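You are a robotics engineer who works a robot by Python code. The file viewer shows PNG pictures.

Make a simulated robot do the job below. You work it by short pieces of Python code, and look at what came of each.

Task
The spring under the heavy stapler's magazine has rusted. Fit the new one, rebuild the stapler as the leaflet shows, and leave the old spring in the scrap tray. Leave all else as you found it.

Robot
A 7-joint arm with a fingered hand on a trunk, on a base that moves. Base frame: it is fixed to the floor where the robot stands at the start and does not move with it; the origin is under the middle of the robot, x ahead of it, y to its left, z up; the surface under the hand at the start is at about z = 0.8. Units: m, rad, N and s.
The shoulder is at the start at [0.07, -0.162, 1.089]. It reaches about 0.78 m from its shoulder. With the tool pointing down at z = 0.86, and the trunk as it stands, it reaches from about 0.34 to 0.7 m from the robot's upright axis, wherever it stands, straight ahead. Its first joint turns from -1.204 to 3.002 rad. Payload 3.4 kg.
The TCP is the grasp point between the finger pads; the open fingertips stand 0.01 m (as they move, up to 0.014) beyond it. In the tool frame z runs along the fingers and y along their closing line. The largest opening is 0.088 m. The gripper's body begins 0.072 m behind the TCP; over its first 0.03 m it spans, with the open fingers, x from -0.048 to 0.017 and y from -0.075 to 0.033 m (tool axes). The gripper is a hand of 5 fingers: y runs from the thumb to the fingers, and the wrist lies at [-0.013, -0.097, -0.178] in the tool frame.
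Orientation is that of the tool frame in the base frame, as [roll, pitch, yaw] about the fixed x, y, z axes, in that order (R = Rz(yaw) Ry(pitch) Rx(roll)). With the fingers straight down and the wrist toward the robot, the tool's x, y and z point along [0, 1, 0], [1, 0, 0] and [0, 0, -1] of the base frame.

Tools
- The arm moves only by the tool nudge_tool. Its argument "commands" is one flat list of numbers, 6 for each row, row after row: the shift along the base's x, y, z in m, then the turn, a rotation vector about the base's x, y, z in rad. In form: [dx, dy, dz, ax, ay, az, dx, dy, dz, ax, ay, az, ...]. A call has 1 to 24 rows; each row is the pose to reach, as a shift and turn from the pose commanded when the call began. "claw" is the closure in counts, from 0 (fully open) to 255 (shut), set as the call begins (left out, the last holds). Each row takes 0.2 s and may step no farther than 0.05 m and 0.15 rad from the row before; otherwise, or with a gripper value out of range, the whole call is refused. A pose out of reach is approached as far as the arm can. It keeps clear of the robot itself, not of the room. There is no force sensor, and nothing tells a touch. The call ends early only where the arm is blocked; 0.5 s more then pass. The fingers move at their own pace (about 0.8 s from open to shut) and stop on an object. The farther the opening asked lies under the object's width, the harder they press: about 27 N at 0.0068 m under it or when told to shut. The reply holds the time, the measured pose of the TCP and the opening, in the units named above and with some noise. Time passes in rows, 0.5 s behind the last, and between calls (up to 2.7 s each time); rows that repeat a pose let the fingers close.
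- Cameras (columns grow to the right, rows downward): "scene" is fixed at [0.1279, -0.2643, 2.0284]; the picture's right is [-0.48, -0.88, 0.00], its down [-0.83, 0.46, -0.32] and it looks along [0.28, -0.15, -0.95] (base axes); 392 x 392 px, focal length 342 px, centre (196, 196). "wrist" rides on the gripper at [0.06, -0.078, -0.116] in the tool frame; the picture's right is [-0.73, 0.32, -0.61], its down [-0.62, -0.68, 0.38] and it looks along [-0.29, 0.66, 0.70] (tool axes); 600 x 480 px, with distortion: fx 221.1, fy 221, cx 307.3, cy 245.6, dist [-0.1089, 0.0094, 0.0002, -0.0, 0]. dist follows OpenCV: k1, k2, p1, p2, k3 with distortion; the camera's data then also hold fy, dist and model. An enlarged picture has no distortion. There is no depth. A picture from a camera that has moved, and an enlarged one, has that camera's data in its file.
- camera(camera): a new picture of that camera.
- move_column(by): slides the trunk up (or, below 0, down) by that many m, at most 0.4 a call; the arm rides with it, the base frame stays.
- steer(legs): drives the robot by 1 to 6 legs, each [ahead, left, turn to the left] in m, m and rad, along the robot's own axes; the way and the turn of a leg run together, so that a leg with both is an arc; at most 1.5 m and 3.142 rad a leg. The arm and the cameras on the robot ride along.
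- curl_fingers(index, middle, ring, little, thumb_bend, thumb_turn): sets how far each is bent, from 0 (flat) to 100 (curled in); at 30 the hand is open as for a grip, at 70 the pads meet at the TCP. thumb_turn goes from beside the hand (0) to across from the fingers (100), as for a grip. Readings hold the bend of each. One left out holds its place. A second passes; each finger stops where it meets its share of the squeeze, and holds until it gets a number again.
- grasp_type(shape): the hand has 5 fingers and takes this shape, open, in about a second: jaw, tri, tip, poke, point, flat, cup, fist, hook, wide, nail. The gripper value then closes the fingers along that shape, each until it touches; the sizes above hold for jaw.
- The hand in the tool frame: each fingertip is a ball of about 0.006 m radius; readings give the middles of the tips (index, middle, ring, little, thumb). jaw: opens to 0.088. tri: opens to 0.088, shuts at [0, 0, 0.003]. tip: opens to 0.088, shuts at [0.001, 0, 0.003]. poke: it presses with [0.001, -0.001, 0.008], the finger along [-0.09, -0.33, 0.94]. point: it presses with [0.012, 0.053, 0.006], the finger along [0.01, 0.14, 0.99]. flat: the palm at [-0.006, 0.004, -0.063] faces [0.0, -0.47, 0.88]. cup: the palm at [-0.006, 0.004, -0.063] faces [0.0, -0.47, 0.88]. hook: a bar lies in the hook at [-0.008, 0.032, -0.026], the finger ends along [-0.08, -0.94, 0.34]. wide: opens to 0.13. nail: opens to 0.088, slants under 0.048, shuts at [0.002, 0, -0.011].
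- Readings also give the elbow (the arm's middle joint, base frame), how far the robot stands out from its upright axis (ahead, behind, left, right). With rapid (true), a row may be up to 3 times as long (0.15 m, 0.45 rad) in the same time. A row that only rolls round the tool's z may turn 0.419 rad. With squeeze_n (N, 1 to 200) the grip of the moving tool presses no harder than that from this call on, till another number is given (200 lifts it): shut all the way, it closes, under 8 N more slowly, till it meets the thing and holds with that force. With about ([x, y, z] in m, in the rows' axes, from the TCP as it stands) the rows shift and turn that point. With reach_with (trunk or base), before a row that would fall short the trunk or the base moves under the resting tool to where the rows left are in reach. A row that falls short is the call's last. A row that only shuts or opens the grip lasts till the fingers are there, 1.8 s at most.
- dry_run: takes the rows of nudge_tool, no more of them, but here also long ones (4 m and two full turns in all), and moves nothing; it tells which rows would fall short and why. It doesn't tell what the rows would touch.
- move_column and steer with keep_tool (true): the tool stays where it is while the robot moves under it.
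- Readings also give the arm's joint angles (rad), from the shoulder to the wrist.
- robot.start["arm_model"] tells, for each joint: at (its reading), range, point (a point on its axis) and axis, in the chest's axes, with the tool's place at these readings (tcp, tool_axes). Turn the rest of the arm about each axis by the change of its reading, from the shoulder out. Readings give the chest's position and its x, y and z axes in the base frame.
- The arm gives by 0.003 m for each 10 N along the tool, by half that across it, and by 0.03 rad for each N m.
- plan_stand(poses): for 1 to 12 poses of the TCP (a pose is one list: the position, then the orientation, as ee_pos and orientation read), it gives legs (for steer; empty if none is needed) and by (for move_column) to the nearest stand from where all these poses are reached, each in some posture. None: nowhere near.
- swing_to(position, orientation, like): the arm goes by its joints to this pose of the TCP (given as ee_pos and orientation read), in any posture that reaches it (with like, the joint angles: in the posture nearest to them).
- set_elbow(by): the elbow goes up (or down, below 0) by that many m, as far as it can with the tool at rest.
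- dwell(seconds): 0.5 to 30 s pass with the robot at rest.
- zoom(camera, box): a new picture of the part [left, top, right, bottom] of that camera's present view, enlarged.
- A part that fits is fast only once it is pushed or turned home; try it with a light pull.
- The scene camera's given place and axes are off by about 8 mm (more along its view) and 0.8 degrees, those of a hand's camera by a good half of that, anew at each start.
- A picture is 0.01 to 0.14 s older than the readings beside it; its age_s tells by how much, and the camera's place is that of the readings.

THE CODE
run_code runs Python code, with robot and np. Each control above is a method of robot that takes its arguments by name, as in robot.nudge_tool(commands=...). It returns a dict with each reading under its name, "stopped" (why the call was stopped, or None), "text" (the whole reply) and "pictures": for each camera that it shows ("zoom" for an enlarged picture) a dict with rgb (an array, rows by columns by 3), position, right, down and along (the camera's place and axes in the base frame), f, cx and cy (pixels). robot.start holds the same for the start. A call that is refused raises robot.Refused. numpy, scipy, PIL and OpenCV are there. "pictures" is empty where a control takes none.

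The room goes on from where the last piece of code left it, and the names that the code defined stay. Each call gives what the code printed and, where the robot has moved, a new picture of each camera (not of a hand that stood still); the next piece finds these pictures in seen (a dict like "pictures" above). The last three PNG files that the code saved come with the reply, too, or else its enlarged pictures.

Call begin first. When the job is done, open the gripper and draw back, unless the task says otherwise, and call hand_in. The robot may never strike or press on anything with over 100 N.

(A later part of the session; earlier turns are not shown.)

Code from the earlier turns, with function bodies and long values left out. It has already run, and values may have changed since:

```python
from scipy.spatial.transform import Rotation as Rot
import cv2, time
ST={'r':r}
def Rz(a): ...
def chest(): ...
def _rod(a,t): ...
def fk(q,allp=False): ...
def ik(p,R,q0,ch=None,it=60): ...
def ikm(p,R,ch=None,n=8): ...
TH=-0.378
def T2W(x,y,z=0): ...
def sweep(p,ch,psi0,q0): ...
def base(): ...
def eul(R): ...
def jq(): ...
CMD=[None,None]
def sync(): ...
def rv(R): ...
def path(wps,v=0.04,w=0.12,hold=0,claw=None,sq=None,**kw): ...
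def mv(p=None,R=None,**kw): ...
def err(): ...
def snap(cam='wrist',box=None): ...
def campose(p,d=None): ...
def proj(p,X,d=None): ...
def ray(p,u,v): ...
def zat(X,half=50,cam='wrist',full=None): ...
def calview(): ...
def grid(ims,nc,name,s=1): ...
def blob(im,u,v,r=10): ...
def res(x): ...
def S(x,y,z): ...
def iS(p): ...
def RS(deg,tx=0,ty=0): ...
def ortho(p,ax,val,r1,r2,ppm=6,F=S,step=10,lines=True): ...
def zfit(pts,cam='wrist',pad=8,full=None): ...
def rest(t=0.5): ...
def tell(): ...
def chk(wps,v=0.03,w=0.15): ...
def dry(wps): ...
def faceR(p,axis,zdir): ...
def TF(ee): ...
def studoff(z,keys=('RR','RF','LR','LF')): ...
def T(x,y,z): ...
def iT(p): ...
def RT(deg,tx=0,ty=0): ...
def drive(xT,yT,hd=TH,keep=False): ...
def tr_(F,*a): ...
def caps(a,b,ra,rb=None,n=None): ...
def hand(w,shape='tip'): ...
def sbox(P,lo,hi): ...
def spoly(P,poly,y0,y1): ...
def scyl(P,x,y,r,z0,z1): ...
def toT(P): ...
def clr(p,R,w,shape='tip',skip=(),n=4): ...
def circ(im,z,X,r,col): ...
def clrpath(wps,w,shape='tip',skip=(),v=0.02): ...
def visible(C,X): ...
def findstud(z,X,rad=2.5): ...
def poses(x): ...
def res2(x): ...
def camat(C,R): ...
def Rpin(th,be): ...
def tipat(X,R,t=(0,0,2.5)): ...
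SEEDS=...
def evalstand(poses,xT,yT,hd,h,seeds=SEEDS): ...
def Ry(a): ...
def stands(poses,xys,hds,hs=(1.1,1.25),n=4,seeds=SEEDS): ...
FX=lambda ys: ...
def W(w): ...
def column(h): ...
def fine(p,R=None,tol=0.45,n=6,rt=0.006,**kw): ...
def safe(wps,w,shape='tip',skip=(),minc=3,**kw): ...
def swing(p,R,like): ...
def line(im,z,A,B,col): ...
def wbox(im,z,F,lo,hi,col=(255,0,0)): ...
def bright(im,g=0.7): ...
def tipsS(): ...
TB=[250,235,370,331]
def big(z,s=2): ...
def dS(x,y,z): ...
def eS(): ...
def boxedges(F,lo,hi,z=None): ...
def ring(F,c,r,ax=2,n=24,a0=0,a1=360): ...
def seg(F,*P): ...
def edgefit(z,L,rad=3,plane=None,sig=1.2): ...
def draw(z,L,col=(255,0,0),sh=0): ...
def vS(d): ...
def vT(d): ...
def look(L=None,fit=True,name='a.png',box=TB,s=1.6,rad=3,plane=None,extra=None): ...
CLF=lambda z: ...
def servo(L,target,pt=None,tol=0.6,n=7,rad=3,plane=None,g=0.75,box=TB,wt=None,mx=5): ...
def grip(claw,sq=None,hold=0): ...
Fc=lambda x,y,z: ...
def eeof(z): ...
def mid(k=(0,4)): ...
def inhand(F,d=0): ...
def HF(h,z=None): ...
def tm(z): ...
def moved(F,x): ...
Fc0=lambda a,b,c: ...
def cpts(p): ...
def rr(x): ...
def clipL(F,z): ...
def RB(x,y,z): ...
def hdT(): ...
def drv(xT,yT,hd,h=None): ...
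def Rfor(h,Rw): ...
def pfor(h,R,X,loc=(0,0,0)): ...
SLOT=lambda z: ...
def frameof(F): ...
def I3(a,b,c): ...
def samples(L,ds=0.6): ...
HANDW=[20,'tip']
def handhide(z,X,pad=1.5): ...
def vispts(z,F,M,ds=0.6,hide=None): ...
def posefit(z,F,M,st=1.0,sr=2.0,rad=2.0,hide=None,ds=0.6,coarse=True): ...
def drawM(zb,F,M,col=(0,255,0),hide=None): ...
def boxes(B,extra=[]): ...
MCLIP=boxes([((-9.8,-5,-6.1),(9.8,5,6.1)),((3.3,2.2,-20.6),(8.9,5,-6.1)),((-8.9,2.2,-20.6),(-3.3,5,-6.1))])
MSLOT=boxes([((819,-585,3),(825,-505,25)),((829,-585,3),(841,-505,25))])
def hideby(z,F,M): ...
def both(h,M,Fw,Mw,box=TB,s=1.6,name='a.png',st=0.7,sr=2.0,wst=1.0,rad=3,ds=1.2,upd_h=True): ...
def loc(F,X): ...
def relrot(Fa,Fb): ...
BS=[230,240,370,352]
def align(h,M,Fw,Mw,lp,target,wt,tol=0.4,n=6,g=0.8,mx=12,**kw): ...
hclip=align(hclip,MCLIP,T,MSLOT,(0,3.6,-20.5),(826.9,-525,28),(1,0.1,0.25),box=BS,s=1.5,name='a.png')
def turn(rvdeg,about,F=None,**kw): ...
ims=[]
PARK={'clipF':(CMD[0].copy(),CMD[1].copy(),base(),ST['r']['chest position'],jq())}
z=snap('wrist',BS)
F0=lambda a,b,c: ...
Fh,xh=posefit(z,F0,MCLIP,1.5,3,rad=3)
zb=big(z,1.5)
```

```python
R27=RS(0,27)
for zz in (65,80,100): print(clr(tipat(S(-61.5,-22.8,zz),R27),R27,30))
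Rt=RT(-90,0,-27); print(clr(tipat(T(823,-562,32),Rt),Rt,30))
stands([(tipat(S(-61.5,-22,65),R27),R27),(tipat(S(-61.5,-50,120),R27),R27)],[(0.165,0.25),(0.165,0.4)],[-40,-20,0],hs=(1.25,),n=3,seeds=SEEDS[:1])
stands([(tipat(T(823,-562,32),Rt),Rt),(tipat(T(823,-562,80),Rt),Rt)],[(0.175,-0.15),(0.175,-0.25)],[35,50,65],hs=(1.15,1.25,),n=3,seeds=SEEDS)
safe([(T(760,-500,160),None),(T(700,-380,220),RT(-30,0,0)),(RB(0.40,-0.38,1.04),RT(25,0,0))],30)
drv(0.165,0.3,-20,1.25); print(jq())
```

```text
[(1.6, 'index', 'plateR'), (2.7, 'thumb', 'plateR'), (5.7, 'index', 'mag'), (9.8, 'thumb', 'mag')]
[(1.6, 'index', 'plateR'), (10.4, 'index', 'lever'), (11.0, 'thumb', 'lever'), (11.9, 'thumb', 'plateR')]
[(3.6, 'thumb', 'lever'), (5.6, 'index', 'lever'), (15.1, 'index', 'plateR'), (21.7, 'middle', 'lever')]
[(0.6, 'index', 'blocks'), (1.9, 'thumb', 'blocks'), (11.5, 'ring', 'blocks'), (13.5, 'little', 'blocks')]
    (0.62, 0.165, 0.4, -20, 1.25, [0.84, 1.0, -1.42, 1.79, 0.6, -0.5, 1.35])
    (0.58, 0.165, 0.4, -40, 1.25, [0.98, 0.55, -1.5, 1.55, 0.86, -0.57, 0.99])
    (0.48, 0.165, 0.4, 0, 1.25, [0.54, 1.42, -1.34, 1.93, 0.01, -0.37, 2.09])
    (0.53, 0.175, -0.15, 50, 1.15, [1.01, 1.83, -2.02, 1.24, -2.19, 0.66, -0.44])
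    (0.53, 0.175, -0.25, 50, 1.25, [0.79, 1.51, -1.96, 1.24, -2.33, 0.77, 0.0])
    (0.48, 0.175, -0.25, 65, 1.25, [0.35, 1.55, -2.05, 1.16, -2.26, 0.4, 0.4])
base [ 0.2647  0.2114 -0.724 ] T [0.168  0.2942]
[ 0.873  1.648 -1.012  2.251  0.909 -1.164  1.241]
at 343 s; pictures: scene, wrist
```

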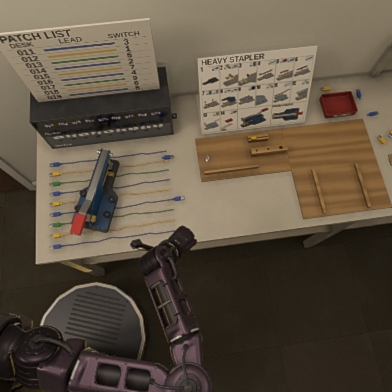

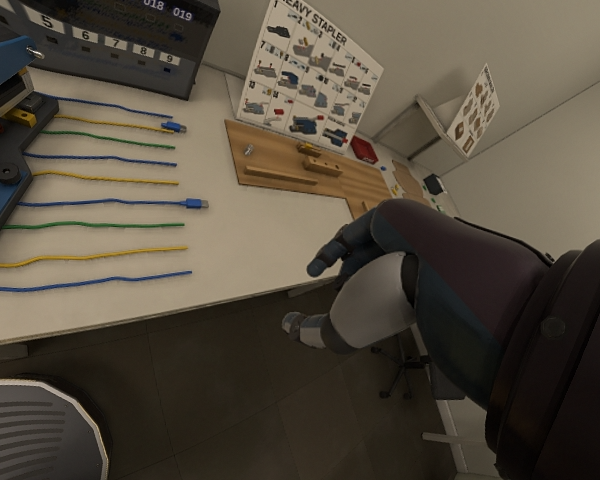

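```python
R=R27
safe([(tipat(S(-61.5,-90,180),R),R),(tipat(S(-61.5,-50,110),R),R)],31,claw=W(31)); safe([(tipat(S(-61.5,-28,82),R),R)],31,v=0.005); tell()
def fit1(F,M,box=TB,s=1.6,name='a.png',st=1.0,sr=1.0,rad=3,ds=0.6,hide=None,extra=None):
    z=snap('wrist',box);ST['z']=z; Fh,xh=posefit(z,F,M,st,sr,rad=rad,ds=ds,hide=hide); zb=big(z,s); drawM(zb,Fh,M,hide=hide); ST['zb']=zb; ST['fit']=xh.round(1)
    if extra: extra(zb)
    if name: grid([zb['rgb']],1,name)
    return Fh
MHEAD=boxes([((-9.8,-5,-6.1),(9.8,5,6.1))])
FcR=lambda a,b,c:S(-61.5+a,-22.1+b,64+c)
Fh=fit1(FcR,MHEAD,box=BS,s=2); print(ST['fit'],loc(Fh,mid()))
```

```text
S [-60.8 -27.5  83.8] err [ 0.7  1.6 -0.4] [-0.19  0.13  0.05] grip 0.0316 q [ 0.62   0.822 -1.168  2.042  0.38  -0.908  1.443]
[-1.   0.1  0.8  0.   0.4 -0.5] [ 1.5486 -4.9282 15.8376]
at 348 s; pictures: scene, wrist, a.png
```

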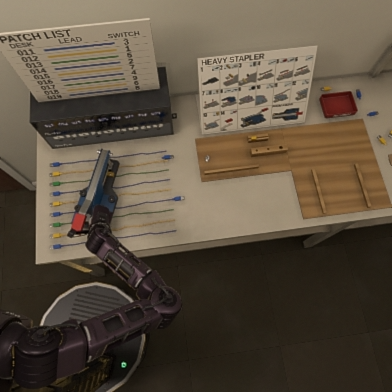

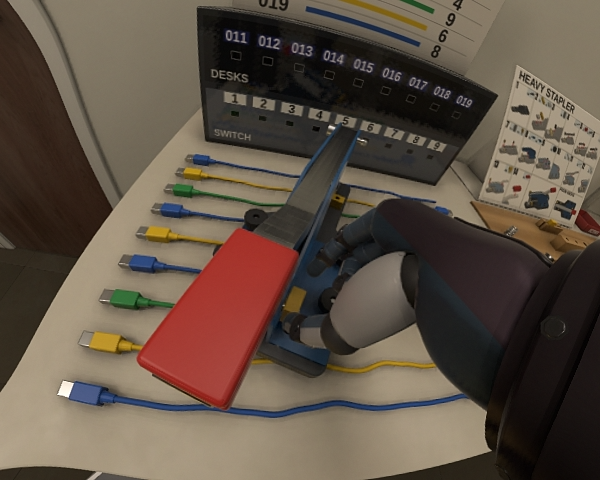

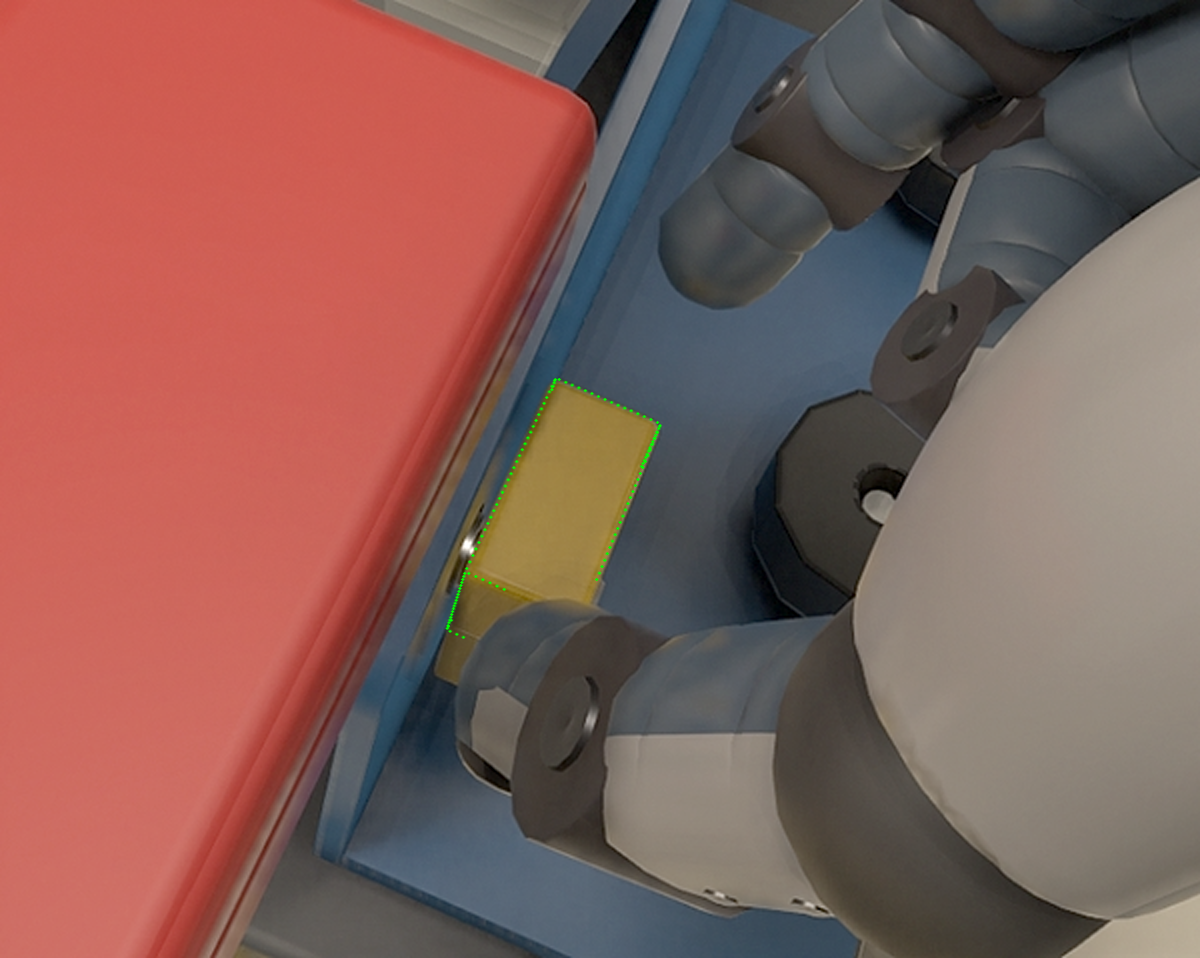

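```python
def tpt(t=(0,0,2.8)):
    p,R=eeof(ST['z']); return p+R@np.array(t)/1000
def center(F,M,target,t=(0,0,2.8),tol=0.7,n=5,wt=(1,1,1),mx=25,v=0.002,**kw):
    for i in range(n):
        Fh=fit1(F,M,**kw); a=loc(Fh,tpt(t)); e=np.array(target)-a; print('  c',i,a.round(1),ST['fit'])
        if np.linalg.norm(e*wt)<tol or i==n-1 or np.linalg.norm(e)>mx: break
        mv(CMD[0]+(e*np.where(np.abs(e)>2,1,0.8))@frameof(Fh)[1],v=v)
    return Fh
Fh=center(FcR,MHEAD,(0,-2,4),n=2,box=BS); Fh=center(FcR,MHEAD,(0,-1.0,0.3),box=BS)
grip(255,sq=18); Fh=fit1(FcR,MHEAD,box=BS,name='b.png',s=2); print(loc(Fh,tpt())); hclip=inhand(Fh); TEACH={'clipR':(CMD[0].copy(),CMD[1].copy(),ST['z'],hclip)}
```

```text
c 0 [ 1.5 -4.2 15.8] [-1.   0.1  0.8  0.1  0.4 -0.5]
  c 1 [-0.  -2.7  5.6] [-0.7 -0.5  1.3  0.8  0.9 -0.4]
  c 0 [-0.  -2.7  5.6] [-0.7 -0.5  1.2  0.8  0.8 -0.4]
  c 1 [-0.1 -0.  -1. ] [-0.5  1.4  3.   1.4  0.9  0.4]
  c 2 [-0.2 -0.7  0.3] [-0.5  0.2  1.2 -0.   0.6  0.2]
grip 0.0144 [63.0, 96.0, 98.0, 99.0, 63.0, 100.0] [[-0.0005, 0.0134, 0.0033], [-0.0068, -0.0025, -0.0433], [-0.0001, -0.0141, 0.0023]]
[ 0.1927 -0.7902 -0.1451]
at 352 s; pictures: scene, wrist, a.png, b.png
```

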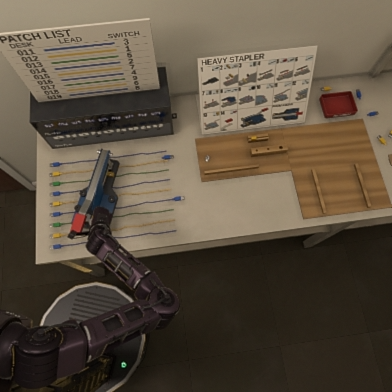

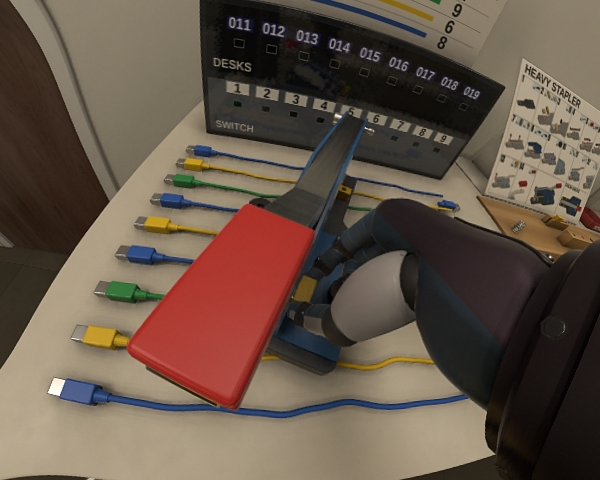

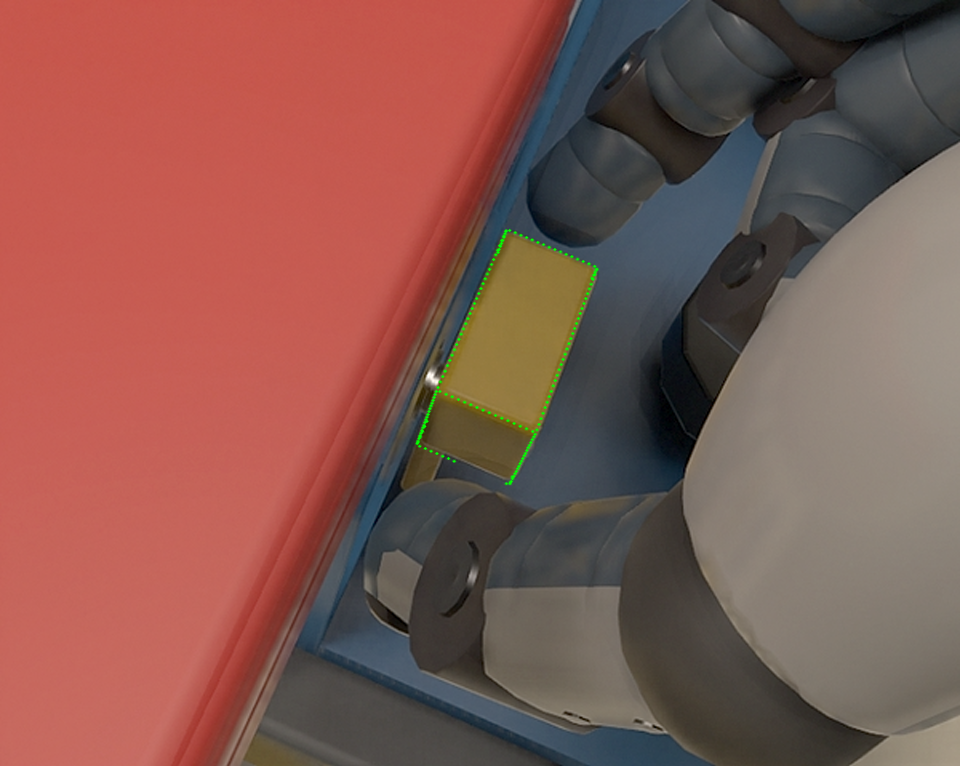

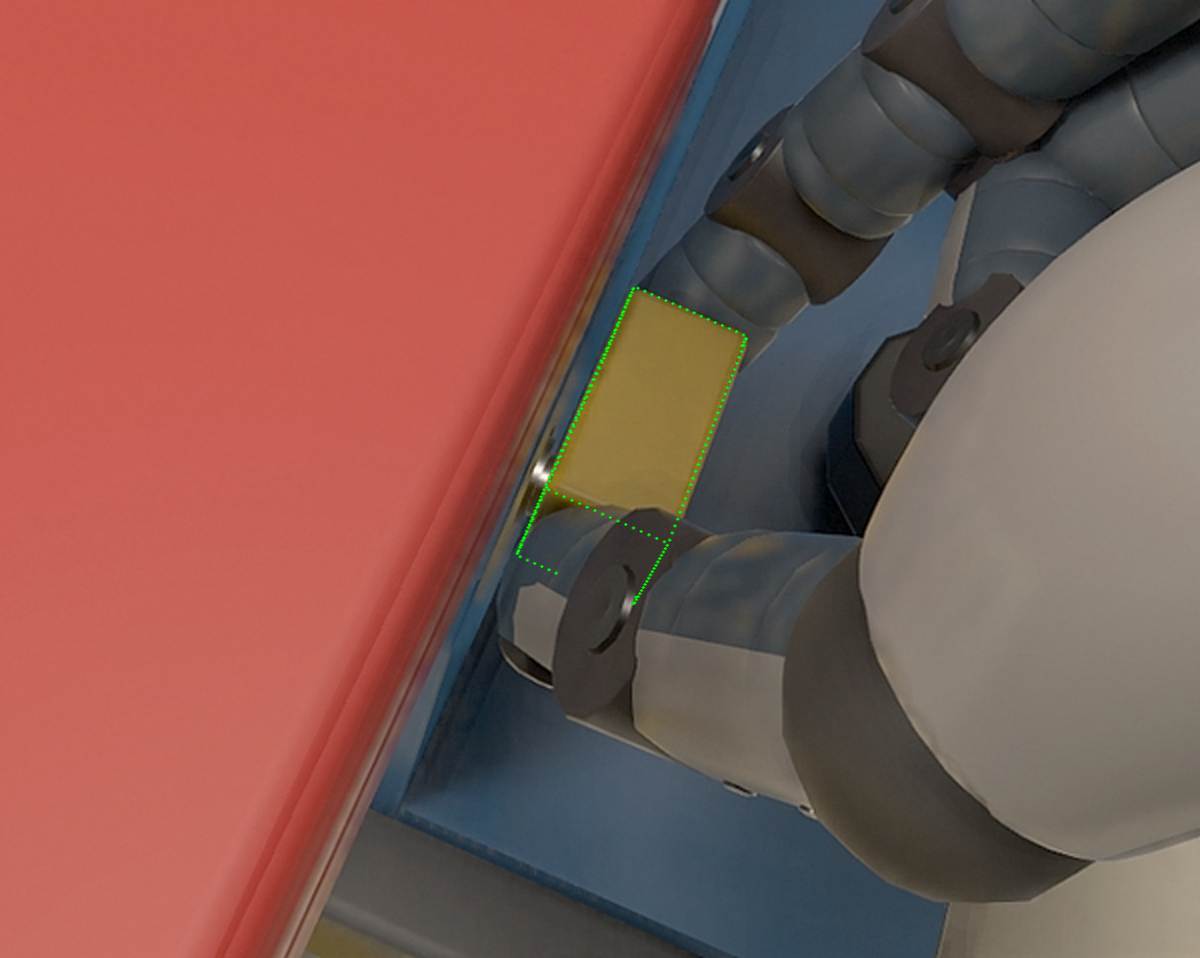

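```python
HANDW[0]=18; ims=[]
for k in (5,6,7):
    mv(CMD[0]+dS(0,0,k),v=0.001); Fh=fit1(HF(hclip,snap()),MCLIP,box=BS,name=None,s=1,st=0.5,sr=2,rad=1.5); print(ST['fit'],vS(err()[0])); ims.append(ST['zb']['rgb']); TEACH['clipR%d'%k]=ST['z']
mv(CMD[0]+dS(0,-25,8),v=0.004); Fh=fit1(HF(hclip,snap()),MCLIP,box=BS,name=None,s=1,st=0.5,sr=2,rad=1.5); print(ST['fit']); ims.append(ST['zb']['rgb']); hclip=inhand(Fh)
grid(ims,2,'a.png',1.3)
```

```text
[-0.2  0.   0.5  0.4  1.6  0.9] [1.7 0.6 0. ]
[-0.1  0.1  0.5  0.5  1.7  0.6] [2.4 0.5 0.4]
[-0.2 -0.5  0.4 -0.6  1.9  2.2] [2.2 1.3 0.6]
[-0.3 -0.5  0.5 -0.7  0.8  2.4]
at 359 s; pictures: scene, wrist, a.png
```

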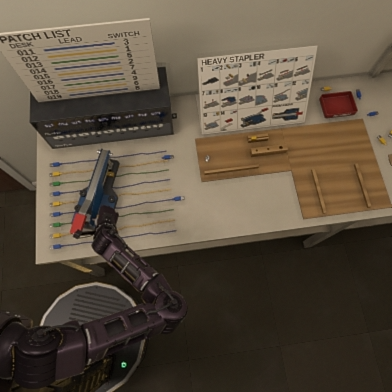

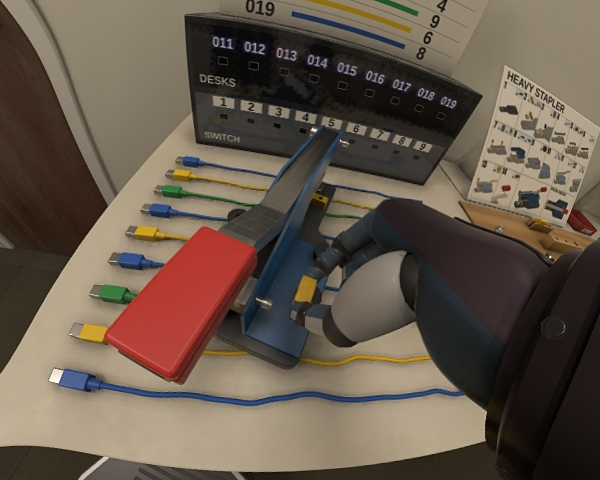

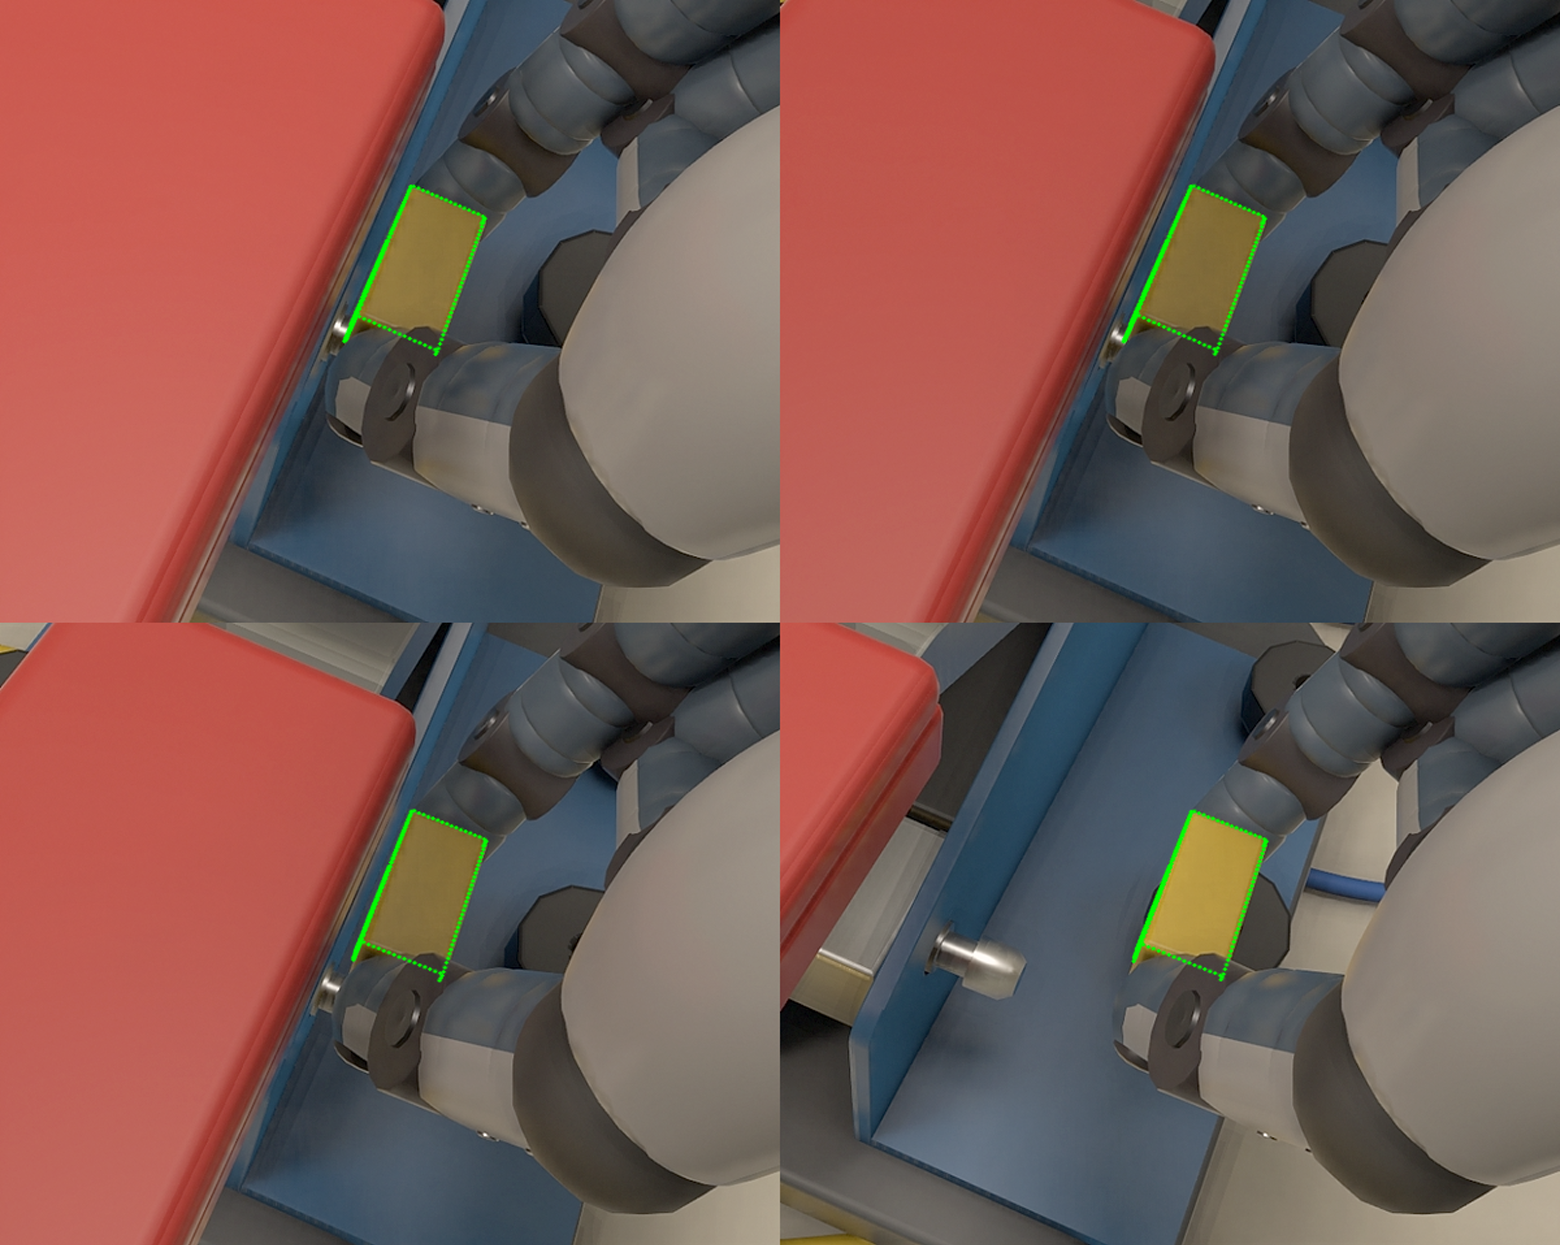

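```python
safe([(tipat(S(-61.5,-90,170),R),R),(RB(0.40,-0.38,1.04),RT(-40,0,0))],20)
drv(0.175,-0.2,50,1.22)
Rs=Rfor(hclip,Rz(TH-np.pi/2)); ps=pfor(hclip,Rs,T(826,-570,25),(0,3.6,-20.5))
w=[(T(720,-400,220),RT(-30,0,0)),(T(760,-530,140),Rs),(ps+[0,0,0.04],Rs)]; safe(w,20); mv(ps+[0,0,0.012],v=0.006); tell()
h2,Fh,Ff=both(hclip,MCLIP,T,MSLOT,box=BS,s=2,st=0.4); print(ST['fit'],loc(Ff,Fh(0,3.6,-20.5)),relrot(Fh,Ff))
```

```text
base [ 0.0975 -0.2482  0.523 ] T [ 0.1822 -0.1947]
S [ 398.5 -561.7   57.3] err [-0.8  1.2 -2.1] [-0.05  0.23 -0.2 ] grip 0.0141 q [ 1.323  1.778 -2.32   1.312  0.813 -0.819  2.894]
(array([-0.4,  0.4,  0.1,  1.3,  0.6, -1.6]), array([-0.6,  0.6,  0.9, -0. ,  0.2,  0.1])) [ 827.868  -566.243    34.6108] [  1.7  -0.6 -91.7]
at 375 s; pictures: scene, wrist, a.png
```

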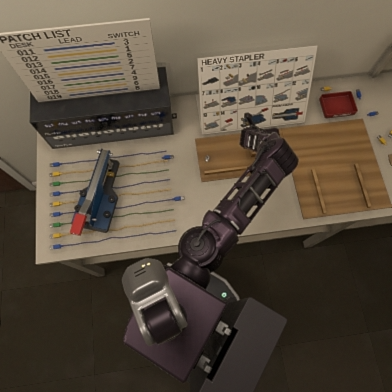

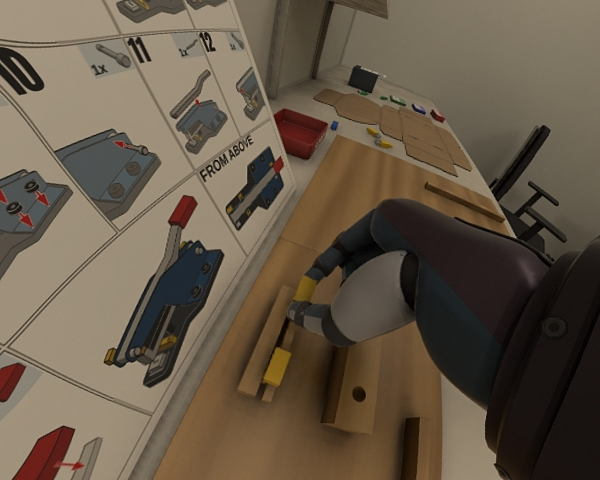

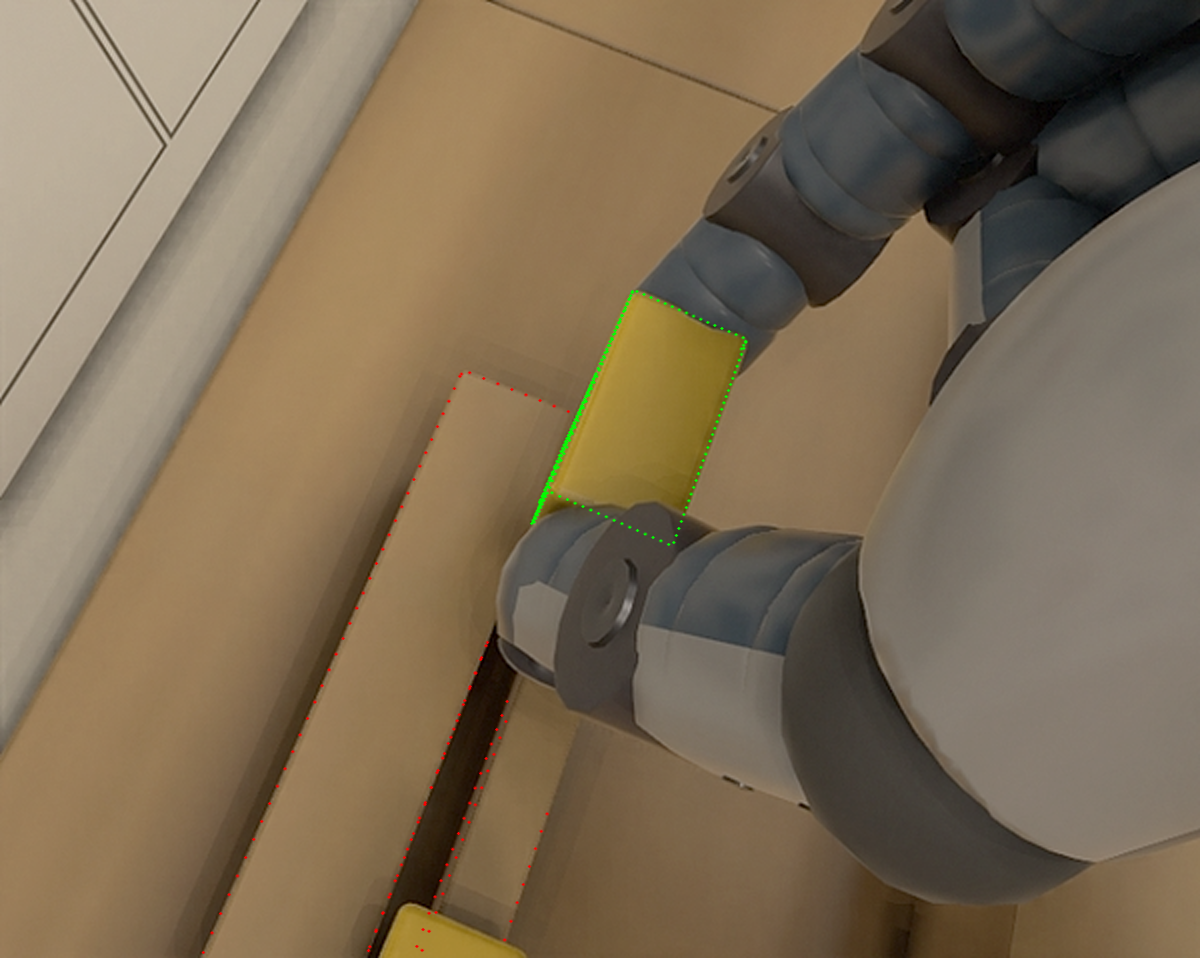

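```python
hclip=h2
align(hclip,MCLIP,T,MSLOT,(0,3.6,-20.5),(827.1,-569,27.5),(1,0.1,0.25),box=BS,s=1,name=None,st=0.4); ims=[]
for k in range(5):
    mv(CMD[0]-[0,0,0.003],v=0.0008); h2,Fh,Ff=both(hclip,MCLIP,T,MSLOT,box=BS,s=1,name=None,st=0.4); e=vT(err()[0]); print(loc(Ff,Fh(0,3.6,-20.5)).round(1),ST['fit'][0],e); ims.append(ST['zb']['rgb'])
    if e[2]>2.2: break
grid(ims,3,'a.png')
```

```text
al 0 at [ 827.9 -565.8   34.9] rot [  2.4   0.1 -91.9] (array([-0.2,  0. ,  0.2, -0.1,  0.8, -0.2]), array([-0.6,  0.6,  0.9, -0. ,  0.2,  0.1]))
  al 1 at [ 829.9 -568.7   27.8] rot  
  al 2 at [ 826.5 -569.9   27.9] rot  
  al 3 at [ 825.8 -568.8   27.2] rot  
  al 4 at [ 823.9 -569.3   27.3] rot  
  al 5 at [ 827.8 -567.2   26.3] rot  
[ 827.7 -566.5   25.3] [ 0.3 -0.7  0.5 -1.1  0.4  1.3] [ 0.1  2.  -0.2]
[ 827.  -570.4   25.5] [ 0.6 -0.7  0.6 -0.4 -0.1 -0.8] [-1.3  1.4  3.3]
at 383 s; pictures: scene, wrist, a.png
```

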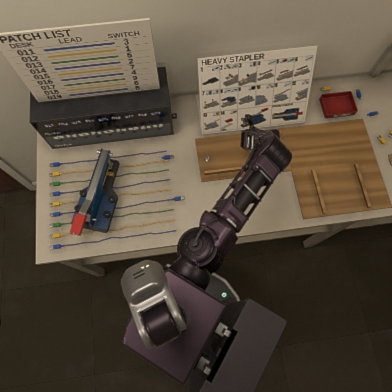

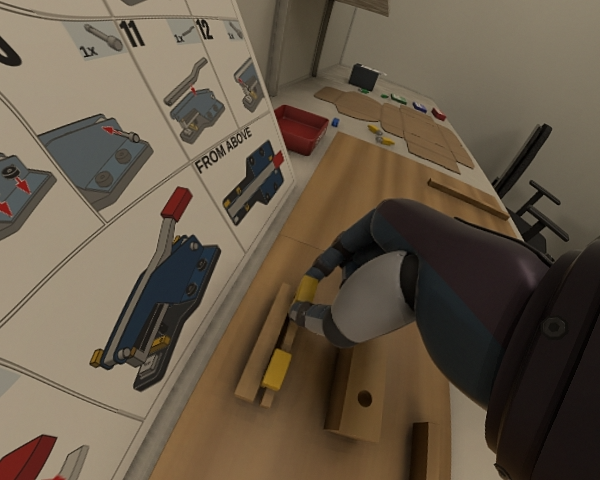

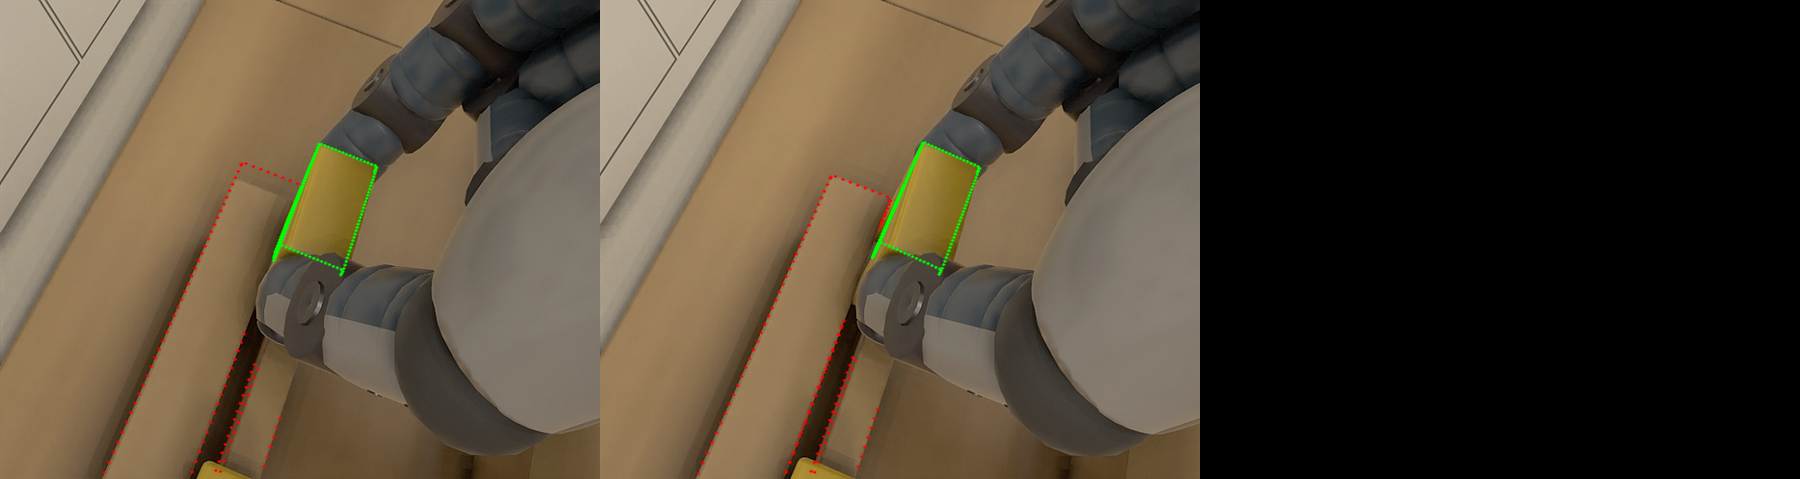

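```python
mv(CMD[0]+[0,0,0.007],v=0.002); print(jq())
h2,Fh,Ff=both(hclip,MCLIP,T,MSLOT,box=BS,s=2,st=0.7,sr=5,name='b.png'); print(ST['fit'],loc(Ff,Fh(0,3.6,-20.5)),relrot(Fh,Ff))
z=snap('wrist',[255,255,355,335]); grid([bright(z['rgb'])],1,'a.png',2)
```

```text
[ 1.257  1.73  -2.337  1.274  0.84  -0.763  2.944]
(array([-0.2,  0.4,  0.9,  0.7,  2.7, -1.3]), array([ 0.3, -2.4,  2. , -0. ,  0.1, -0.1])) [ 829.3005 -564.1434   27.5836] [  4.3   1.2 -93. ]
at 384 s; pictures: scene, wrist, b.png, a.png
```

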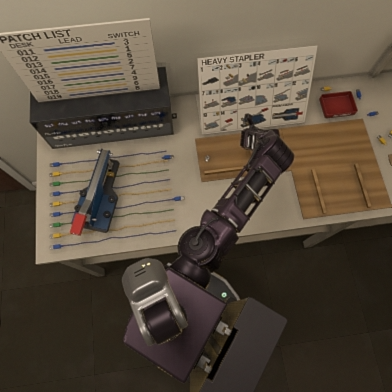

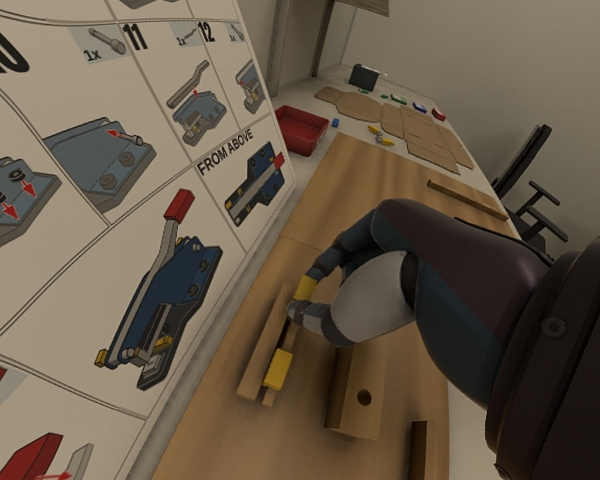

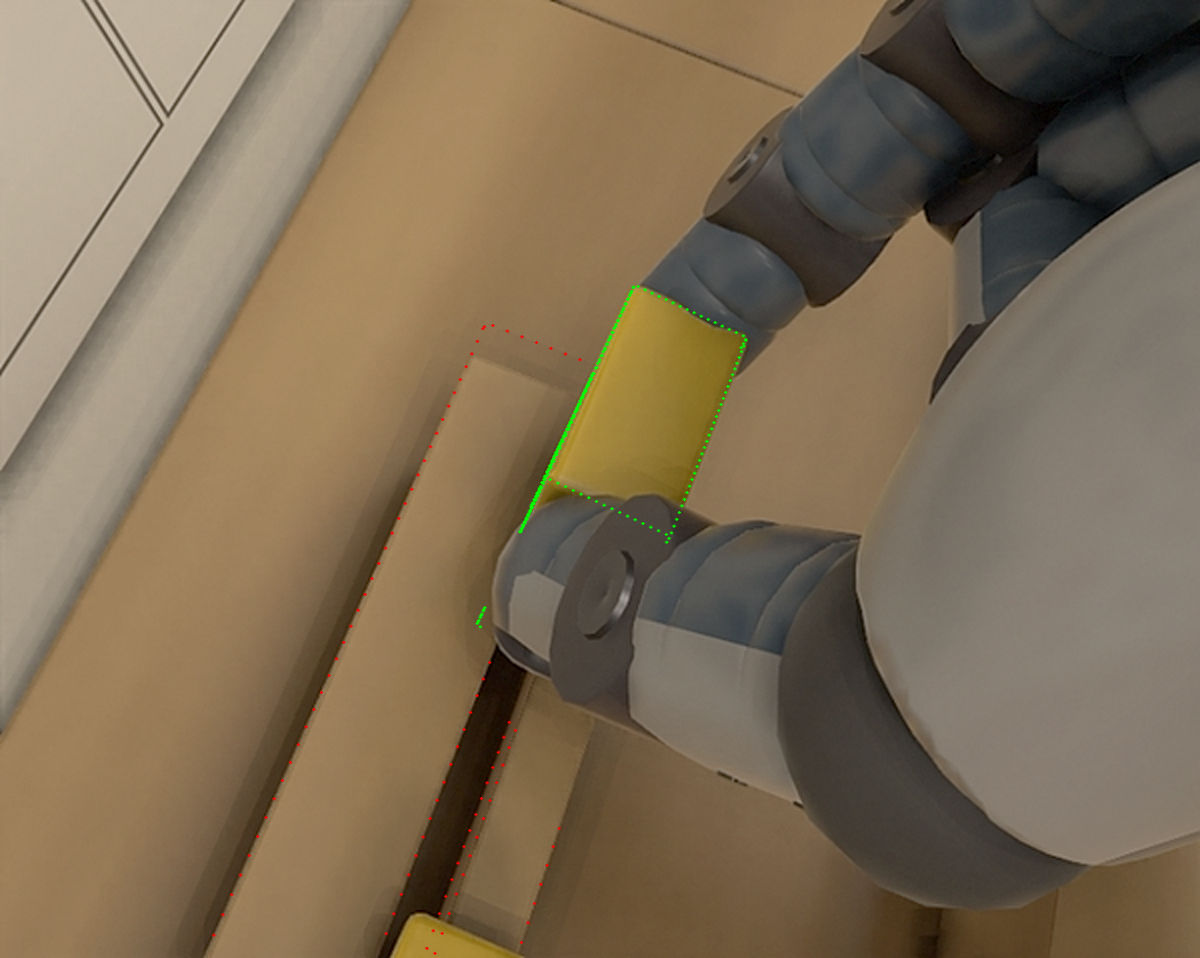

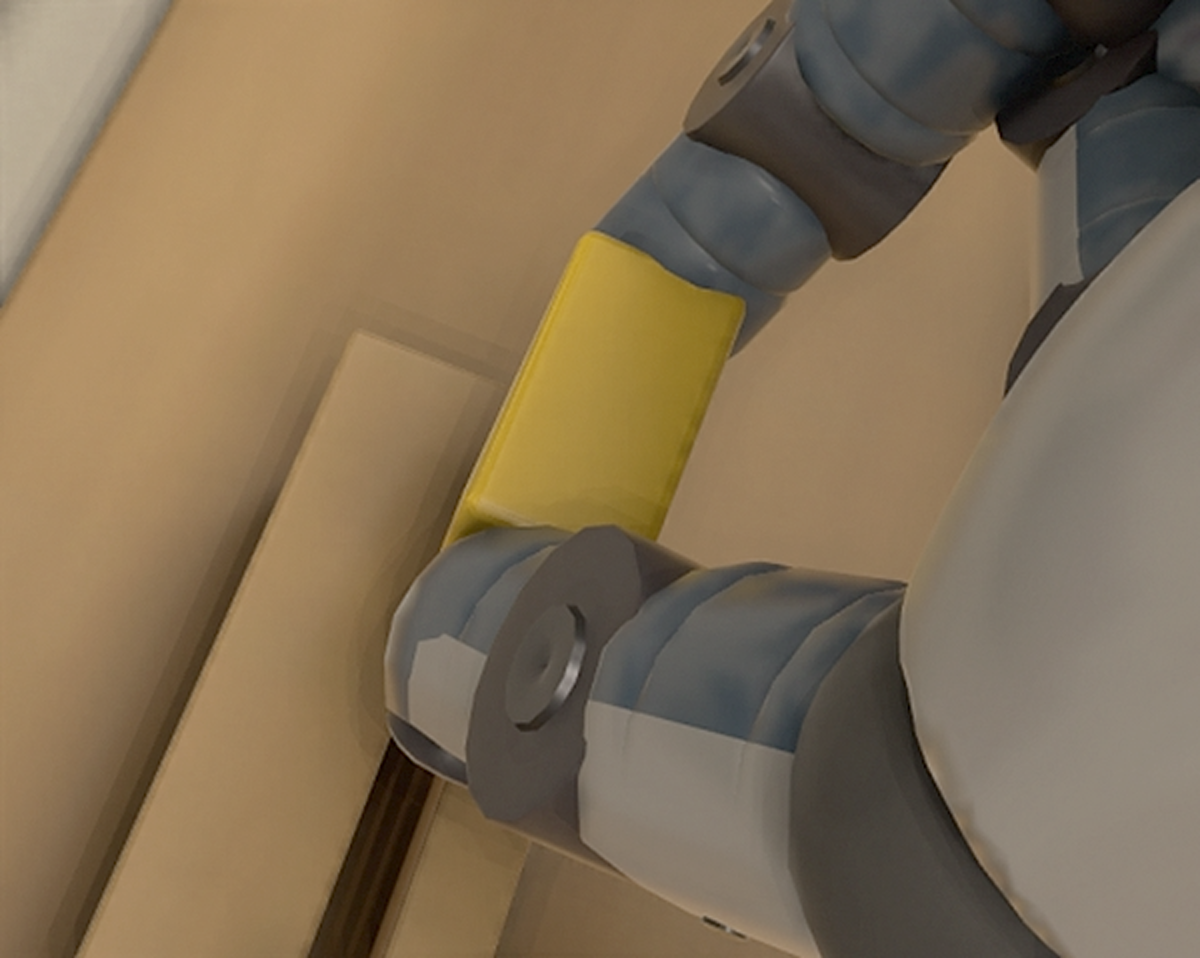

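```python
def slotx(z,y0,y1):
    xs=np.arange(818,836,0.1); ys=np.arange(y0,y1,0.5); X=np.array([[T(a,b,25) for a in xs] for b in ys]).reshape(-1,3); uv=proj(z,X).astype(np.float32)
    g=cv2.remap(z['rgb'].astype(np.float32).mean(2),uv[:,:1],uv[:,1:],cv2.INTER_LINEAR).reshape(len(ys),-1).mean(0); dk=xs[g<(g.min()+np.median(g))/2]; return dk.min(),dk.max()
for i in range(6):
    Fh=fit1(HF(hclip,snap()),MCLIP,box=BS,name=None,st=0.4,sr=1,rad=1.2); a,b=slotx(ST['z'],-549,-541); p=iT(Fh(0,3.6,-20.5)); e=b-2.0-p[0]; print(a,b,p.round(1),round(e,1),ST['fit'])
    if abs(e)<0.35: break
    mv(CMD[0]+T2W(e*0.8/1000,0,0),v=0.0005)
ims=[]
for k in range(6):
    mv(CMD[0]-[0,0,0.003],v=0.0008); Fh=fit1(HF(hclip,snap()),MCLIP,box=BS,name=None,st=0.4,sr=1,rad=1.2,s=1); a,b=slotx(ST['z'],-549,-541); p=iT(Fh(0,3.6,-20.5)); e=vT(err()[0]); print(a,b,p.round(1),ST['fit'],e); ims.append(ST['zb']['rgb'])
    if e[2]>2.2 or p[2]<14: break
grid(ims,3,'a.png')
```

```text
818.3000000000001 829.2000000000025 [ 829.5 -567.5   29.1] -2.3 [ 0.2  0.4  0.4  0.7  1.2 -1.2]
823.6000000000013 827.2000000000021 [ 826.5 -569.3   28.1] -1.3 [ 0.1  0.5  0.4  1.   0.6 -1.5]
818.0 828.7000000000024 [ 826.3 -568.3   29.8] 0.4 [-0.   0.3  0.3  0.5  0.8 -1.1]
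818.0 828.7000000000024 [ 826.  -568.2   29.4] 0.7 [ 0.   0.1  0.3  0.1  1.1 -0.6]
823.6000000000013 827.3000000000021 [ 823.4 -568.2   30.4] 1.9 [-0.2 -1.   0.3 -2.4  0.4  3.2]
818.0 828.5000000000024 [ 826.2 -568.9   28.3] 0.3 [-0.1 -0.6  0.2 -1.7  0.6  1.9]
818.0 828.4000000000024 [ 826.9 -568.3   25.3] [-0.2 -0.5  0.2 -1.6  0.5  1.9] [ 1.   2.8 -1.8]
823.6000000000013 827.1000000000021 [ 825.3 -568.7   22.1] [-0.2 -0.5  0.2 -1.8  0.6  2. ] [-0.7  1.9 -0.9]
824.6000000000015 828.1000000000023 [ 827.5 -568.2   18.9] [-0.   0.3  0.3  0.2  0.8 -0.3] [-0.7  1.7 -0.9]
818.2 829.2000000000025 [ 828.6 -568.9   18. ] [-0.1  0.2  0.3 -0.3  0.5  0.3] [-0.5  2.1 -1.7]
818.0 828.3000000000023 [ 827.3 -568.4   15.7] [ 0.1 -0.3  0.3 -1.1  0.9  1.1] [-0.   2.7  0.1]
818.0 828.4000000000024 [ 827.4 -568.    15.6] [ 0.2  0.3  0.4  0.4  0.9 -0.7] [-1.8  2.4  1.8]
at 394 s; pictures: scene, wrist, a.png
```

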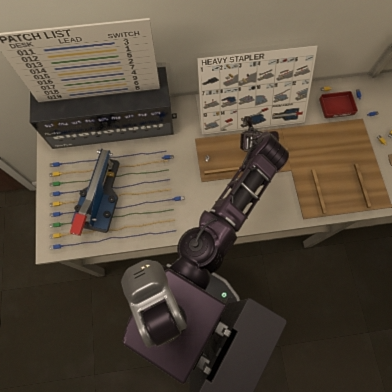

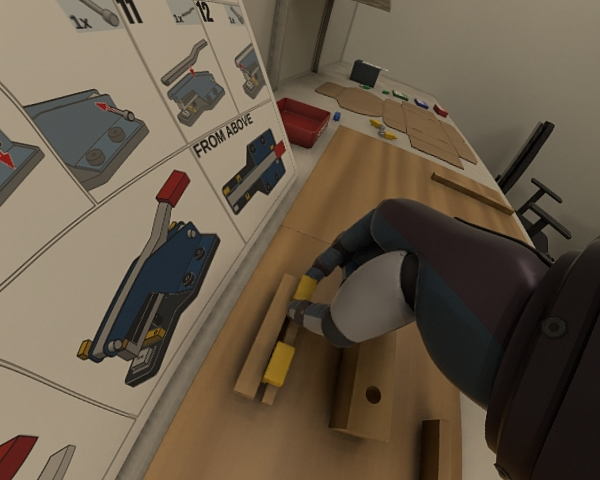

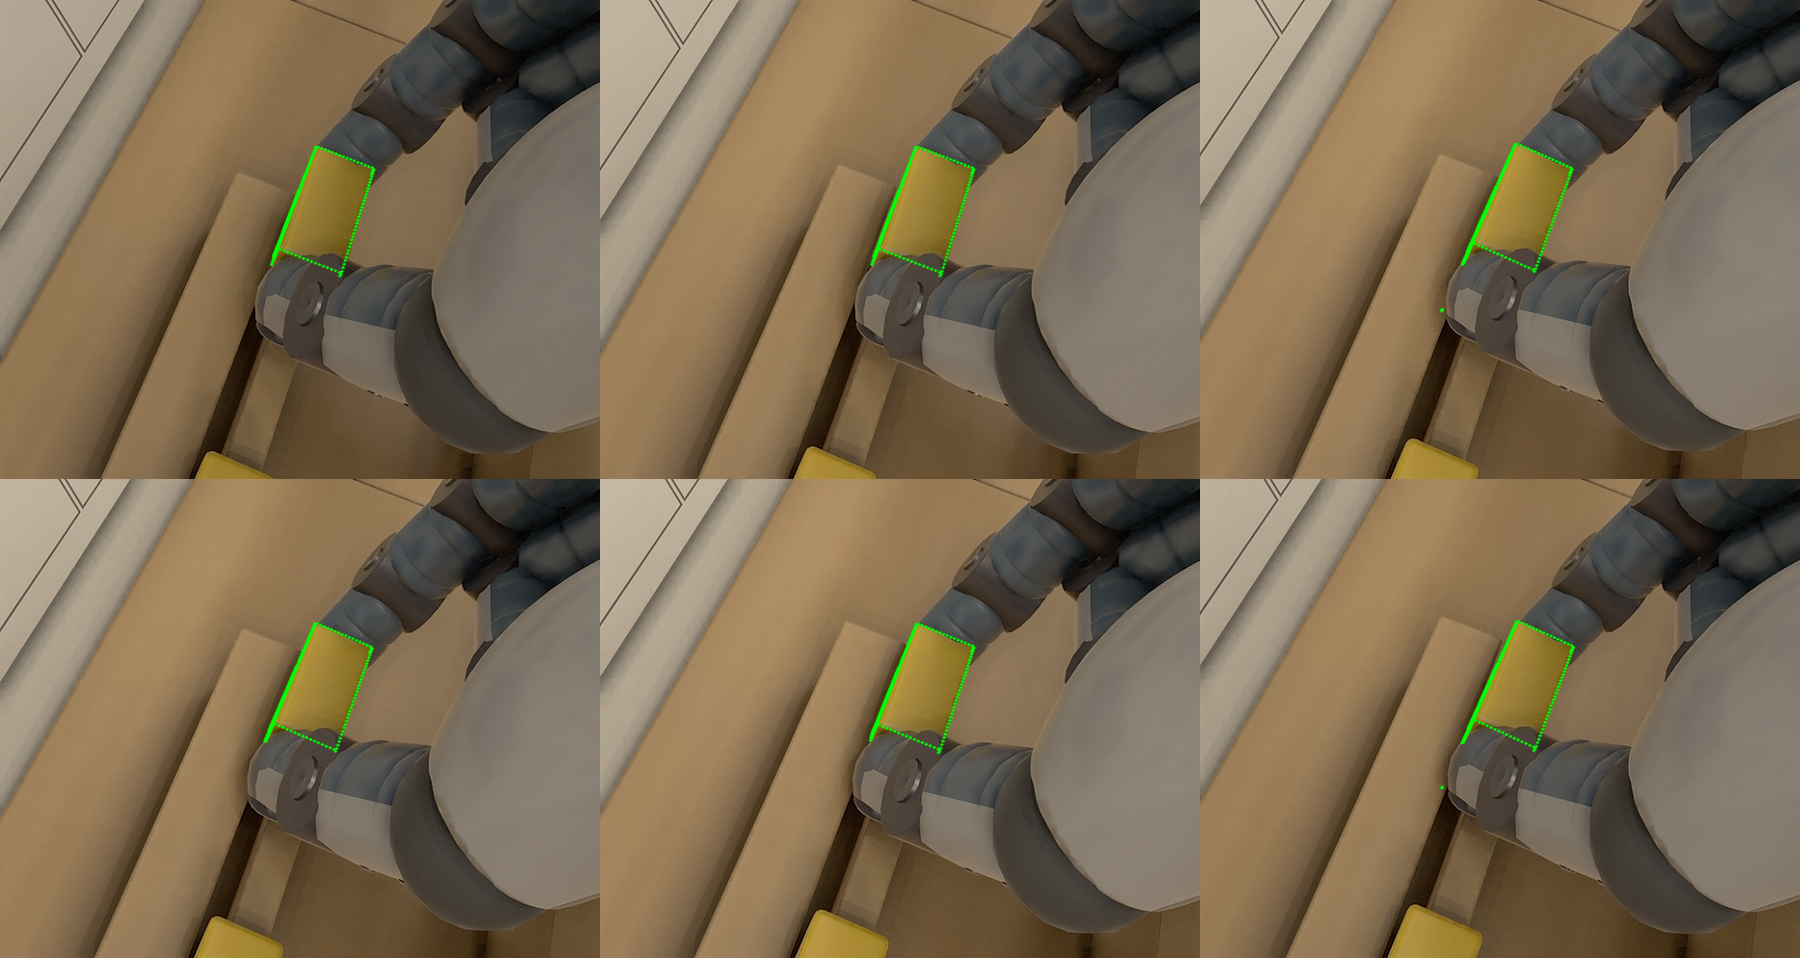

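```python
mv(CMD[0]-[0,0,0.002],v=0.001); print(vT(err()[0])); PARK['clipR']=(CMD[0].copy(),CMD[1].copy(),base(),ST['r']['chest position'],jq())
grip(W(27),hold=2); mv(CMD[0]+[0,0,0.03],v=0.005); mv(CMD[0]+T2W(-0.03,0,0.04),v=0.02)
z=zfit([T(800,-500,25),T(850,-590,25)]); grid([bright(z['rgb'])],1,'a.png',1.5)
```

```text
[-2.   2.3  3.7]
grip 0.0283 [57.0, 93.0, 96.0, 96.0, 58.0, 100.0] [[-0.0003, 0.0203, 0.0022], [-0.0066, -0.0032, -0.0392], [0.0012, -0.0173, 0.002]]
at 399 s; pictures: scene, wrist, a.png
```

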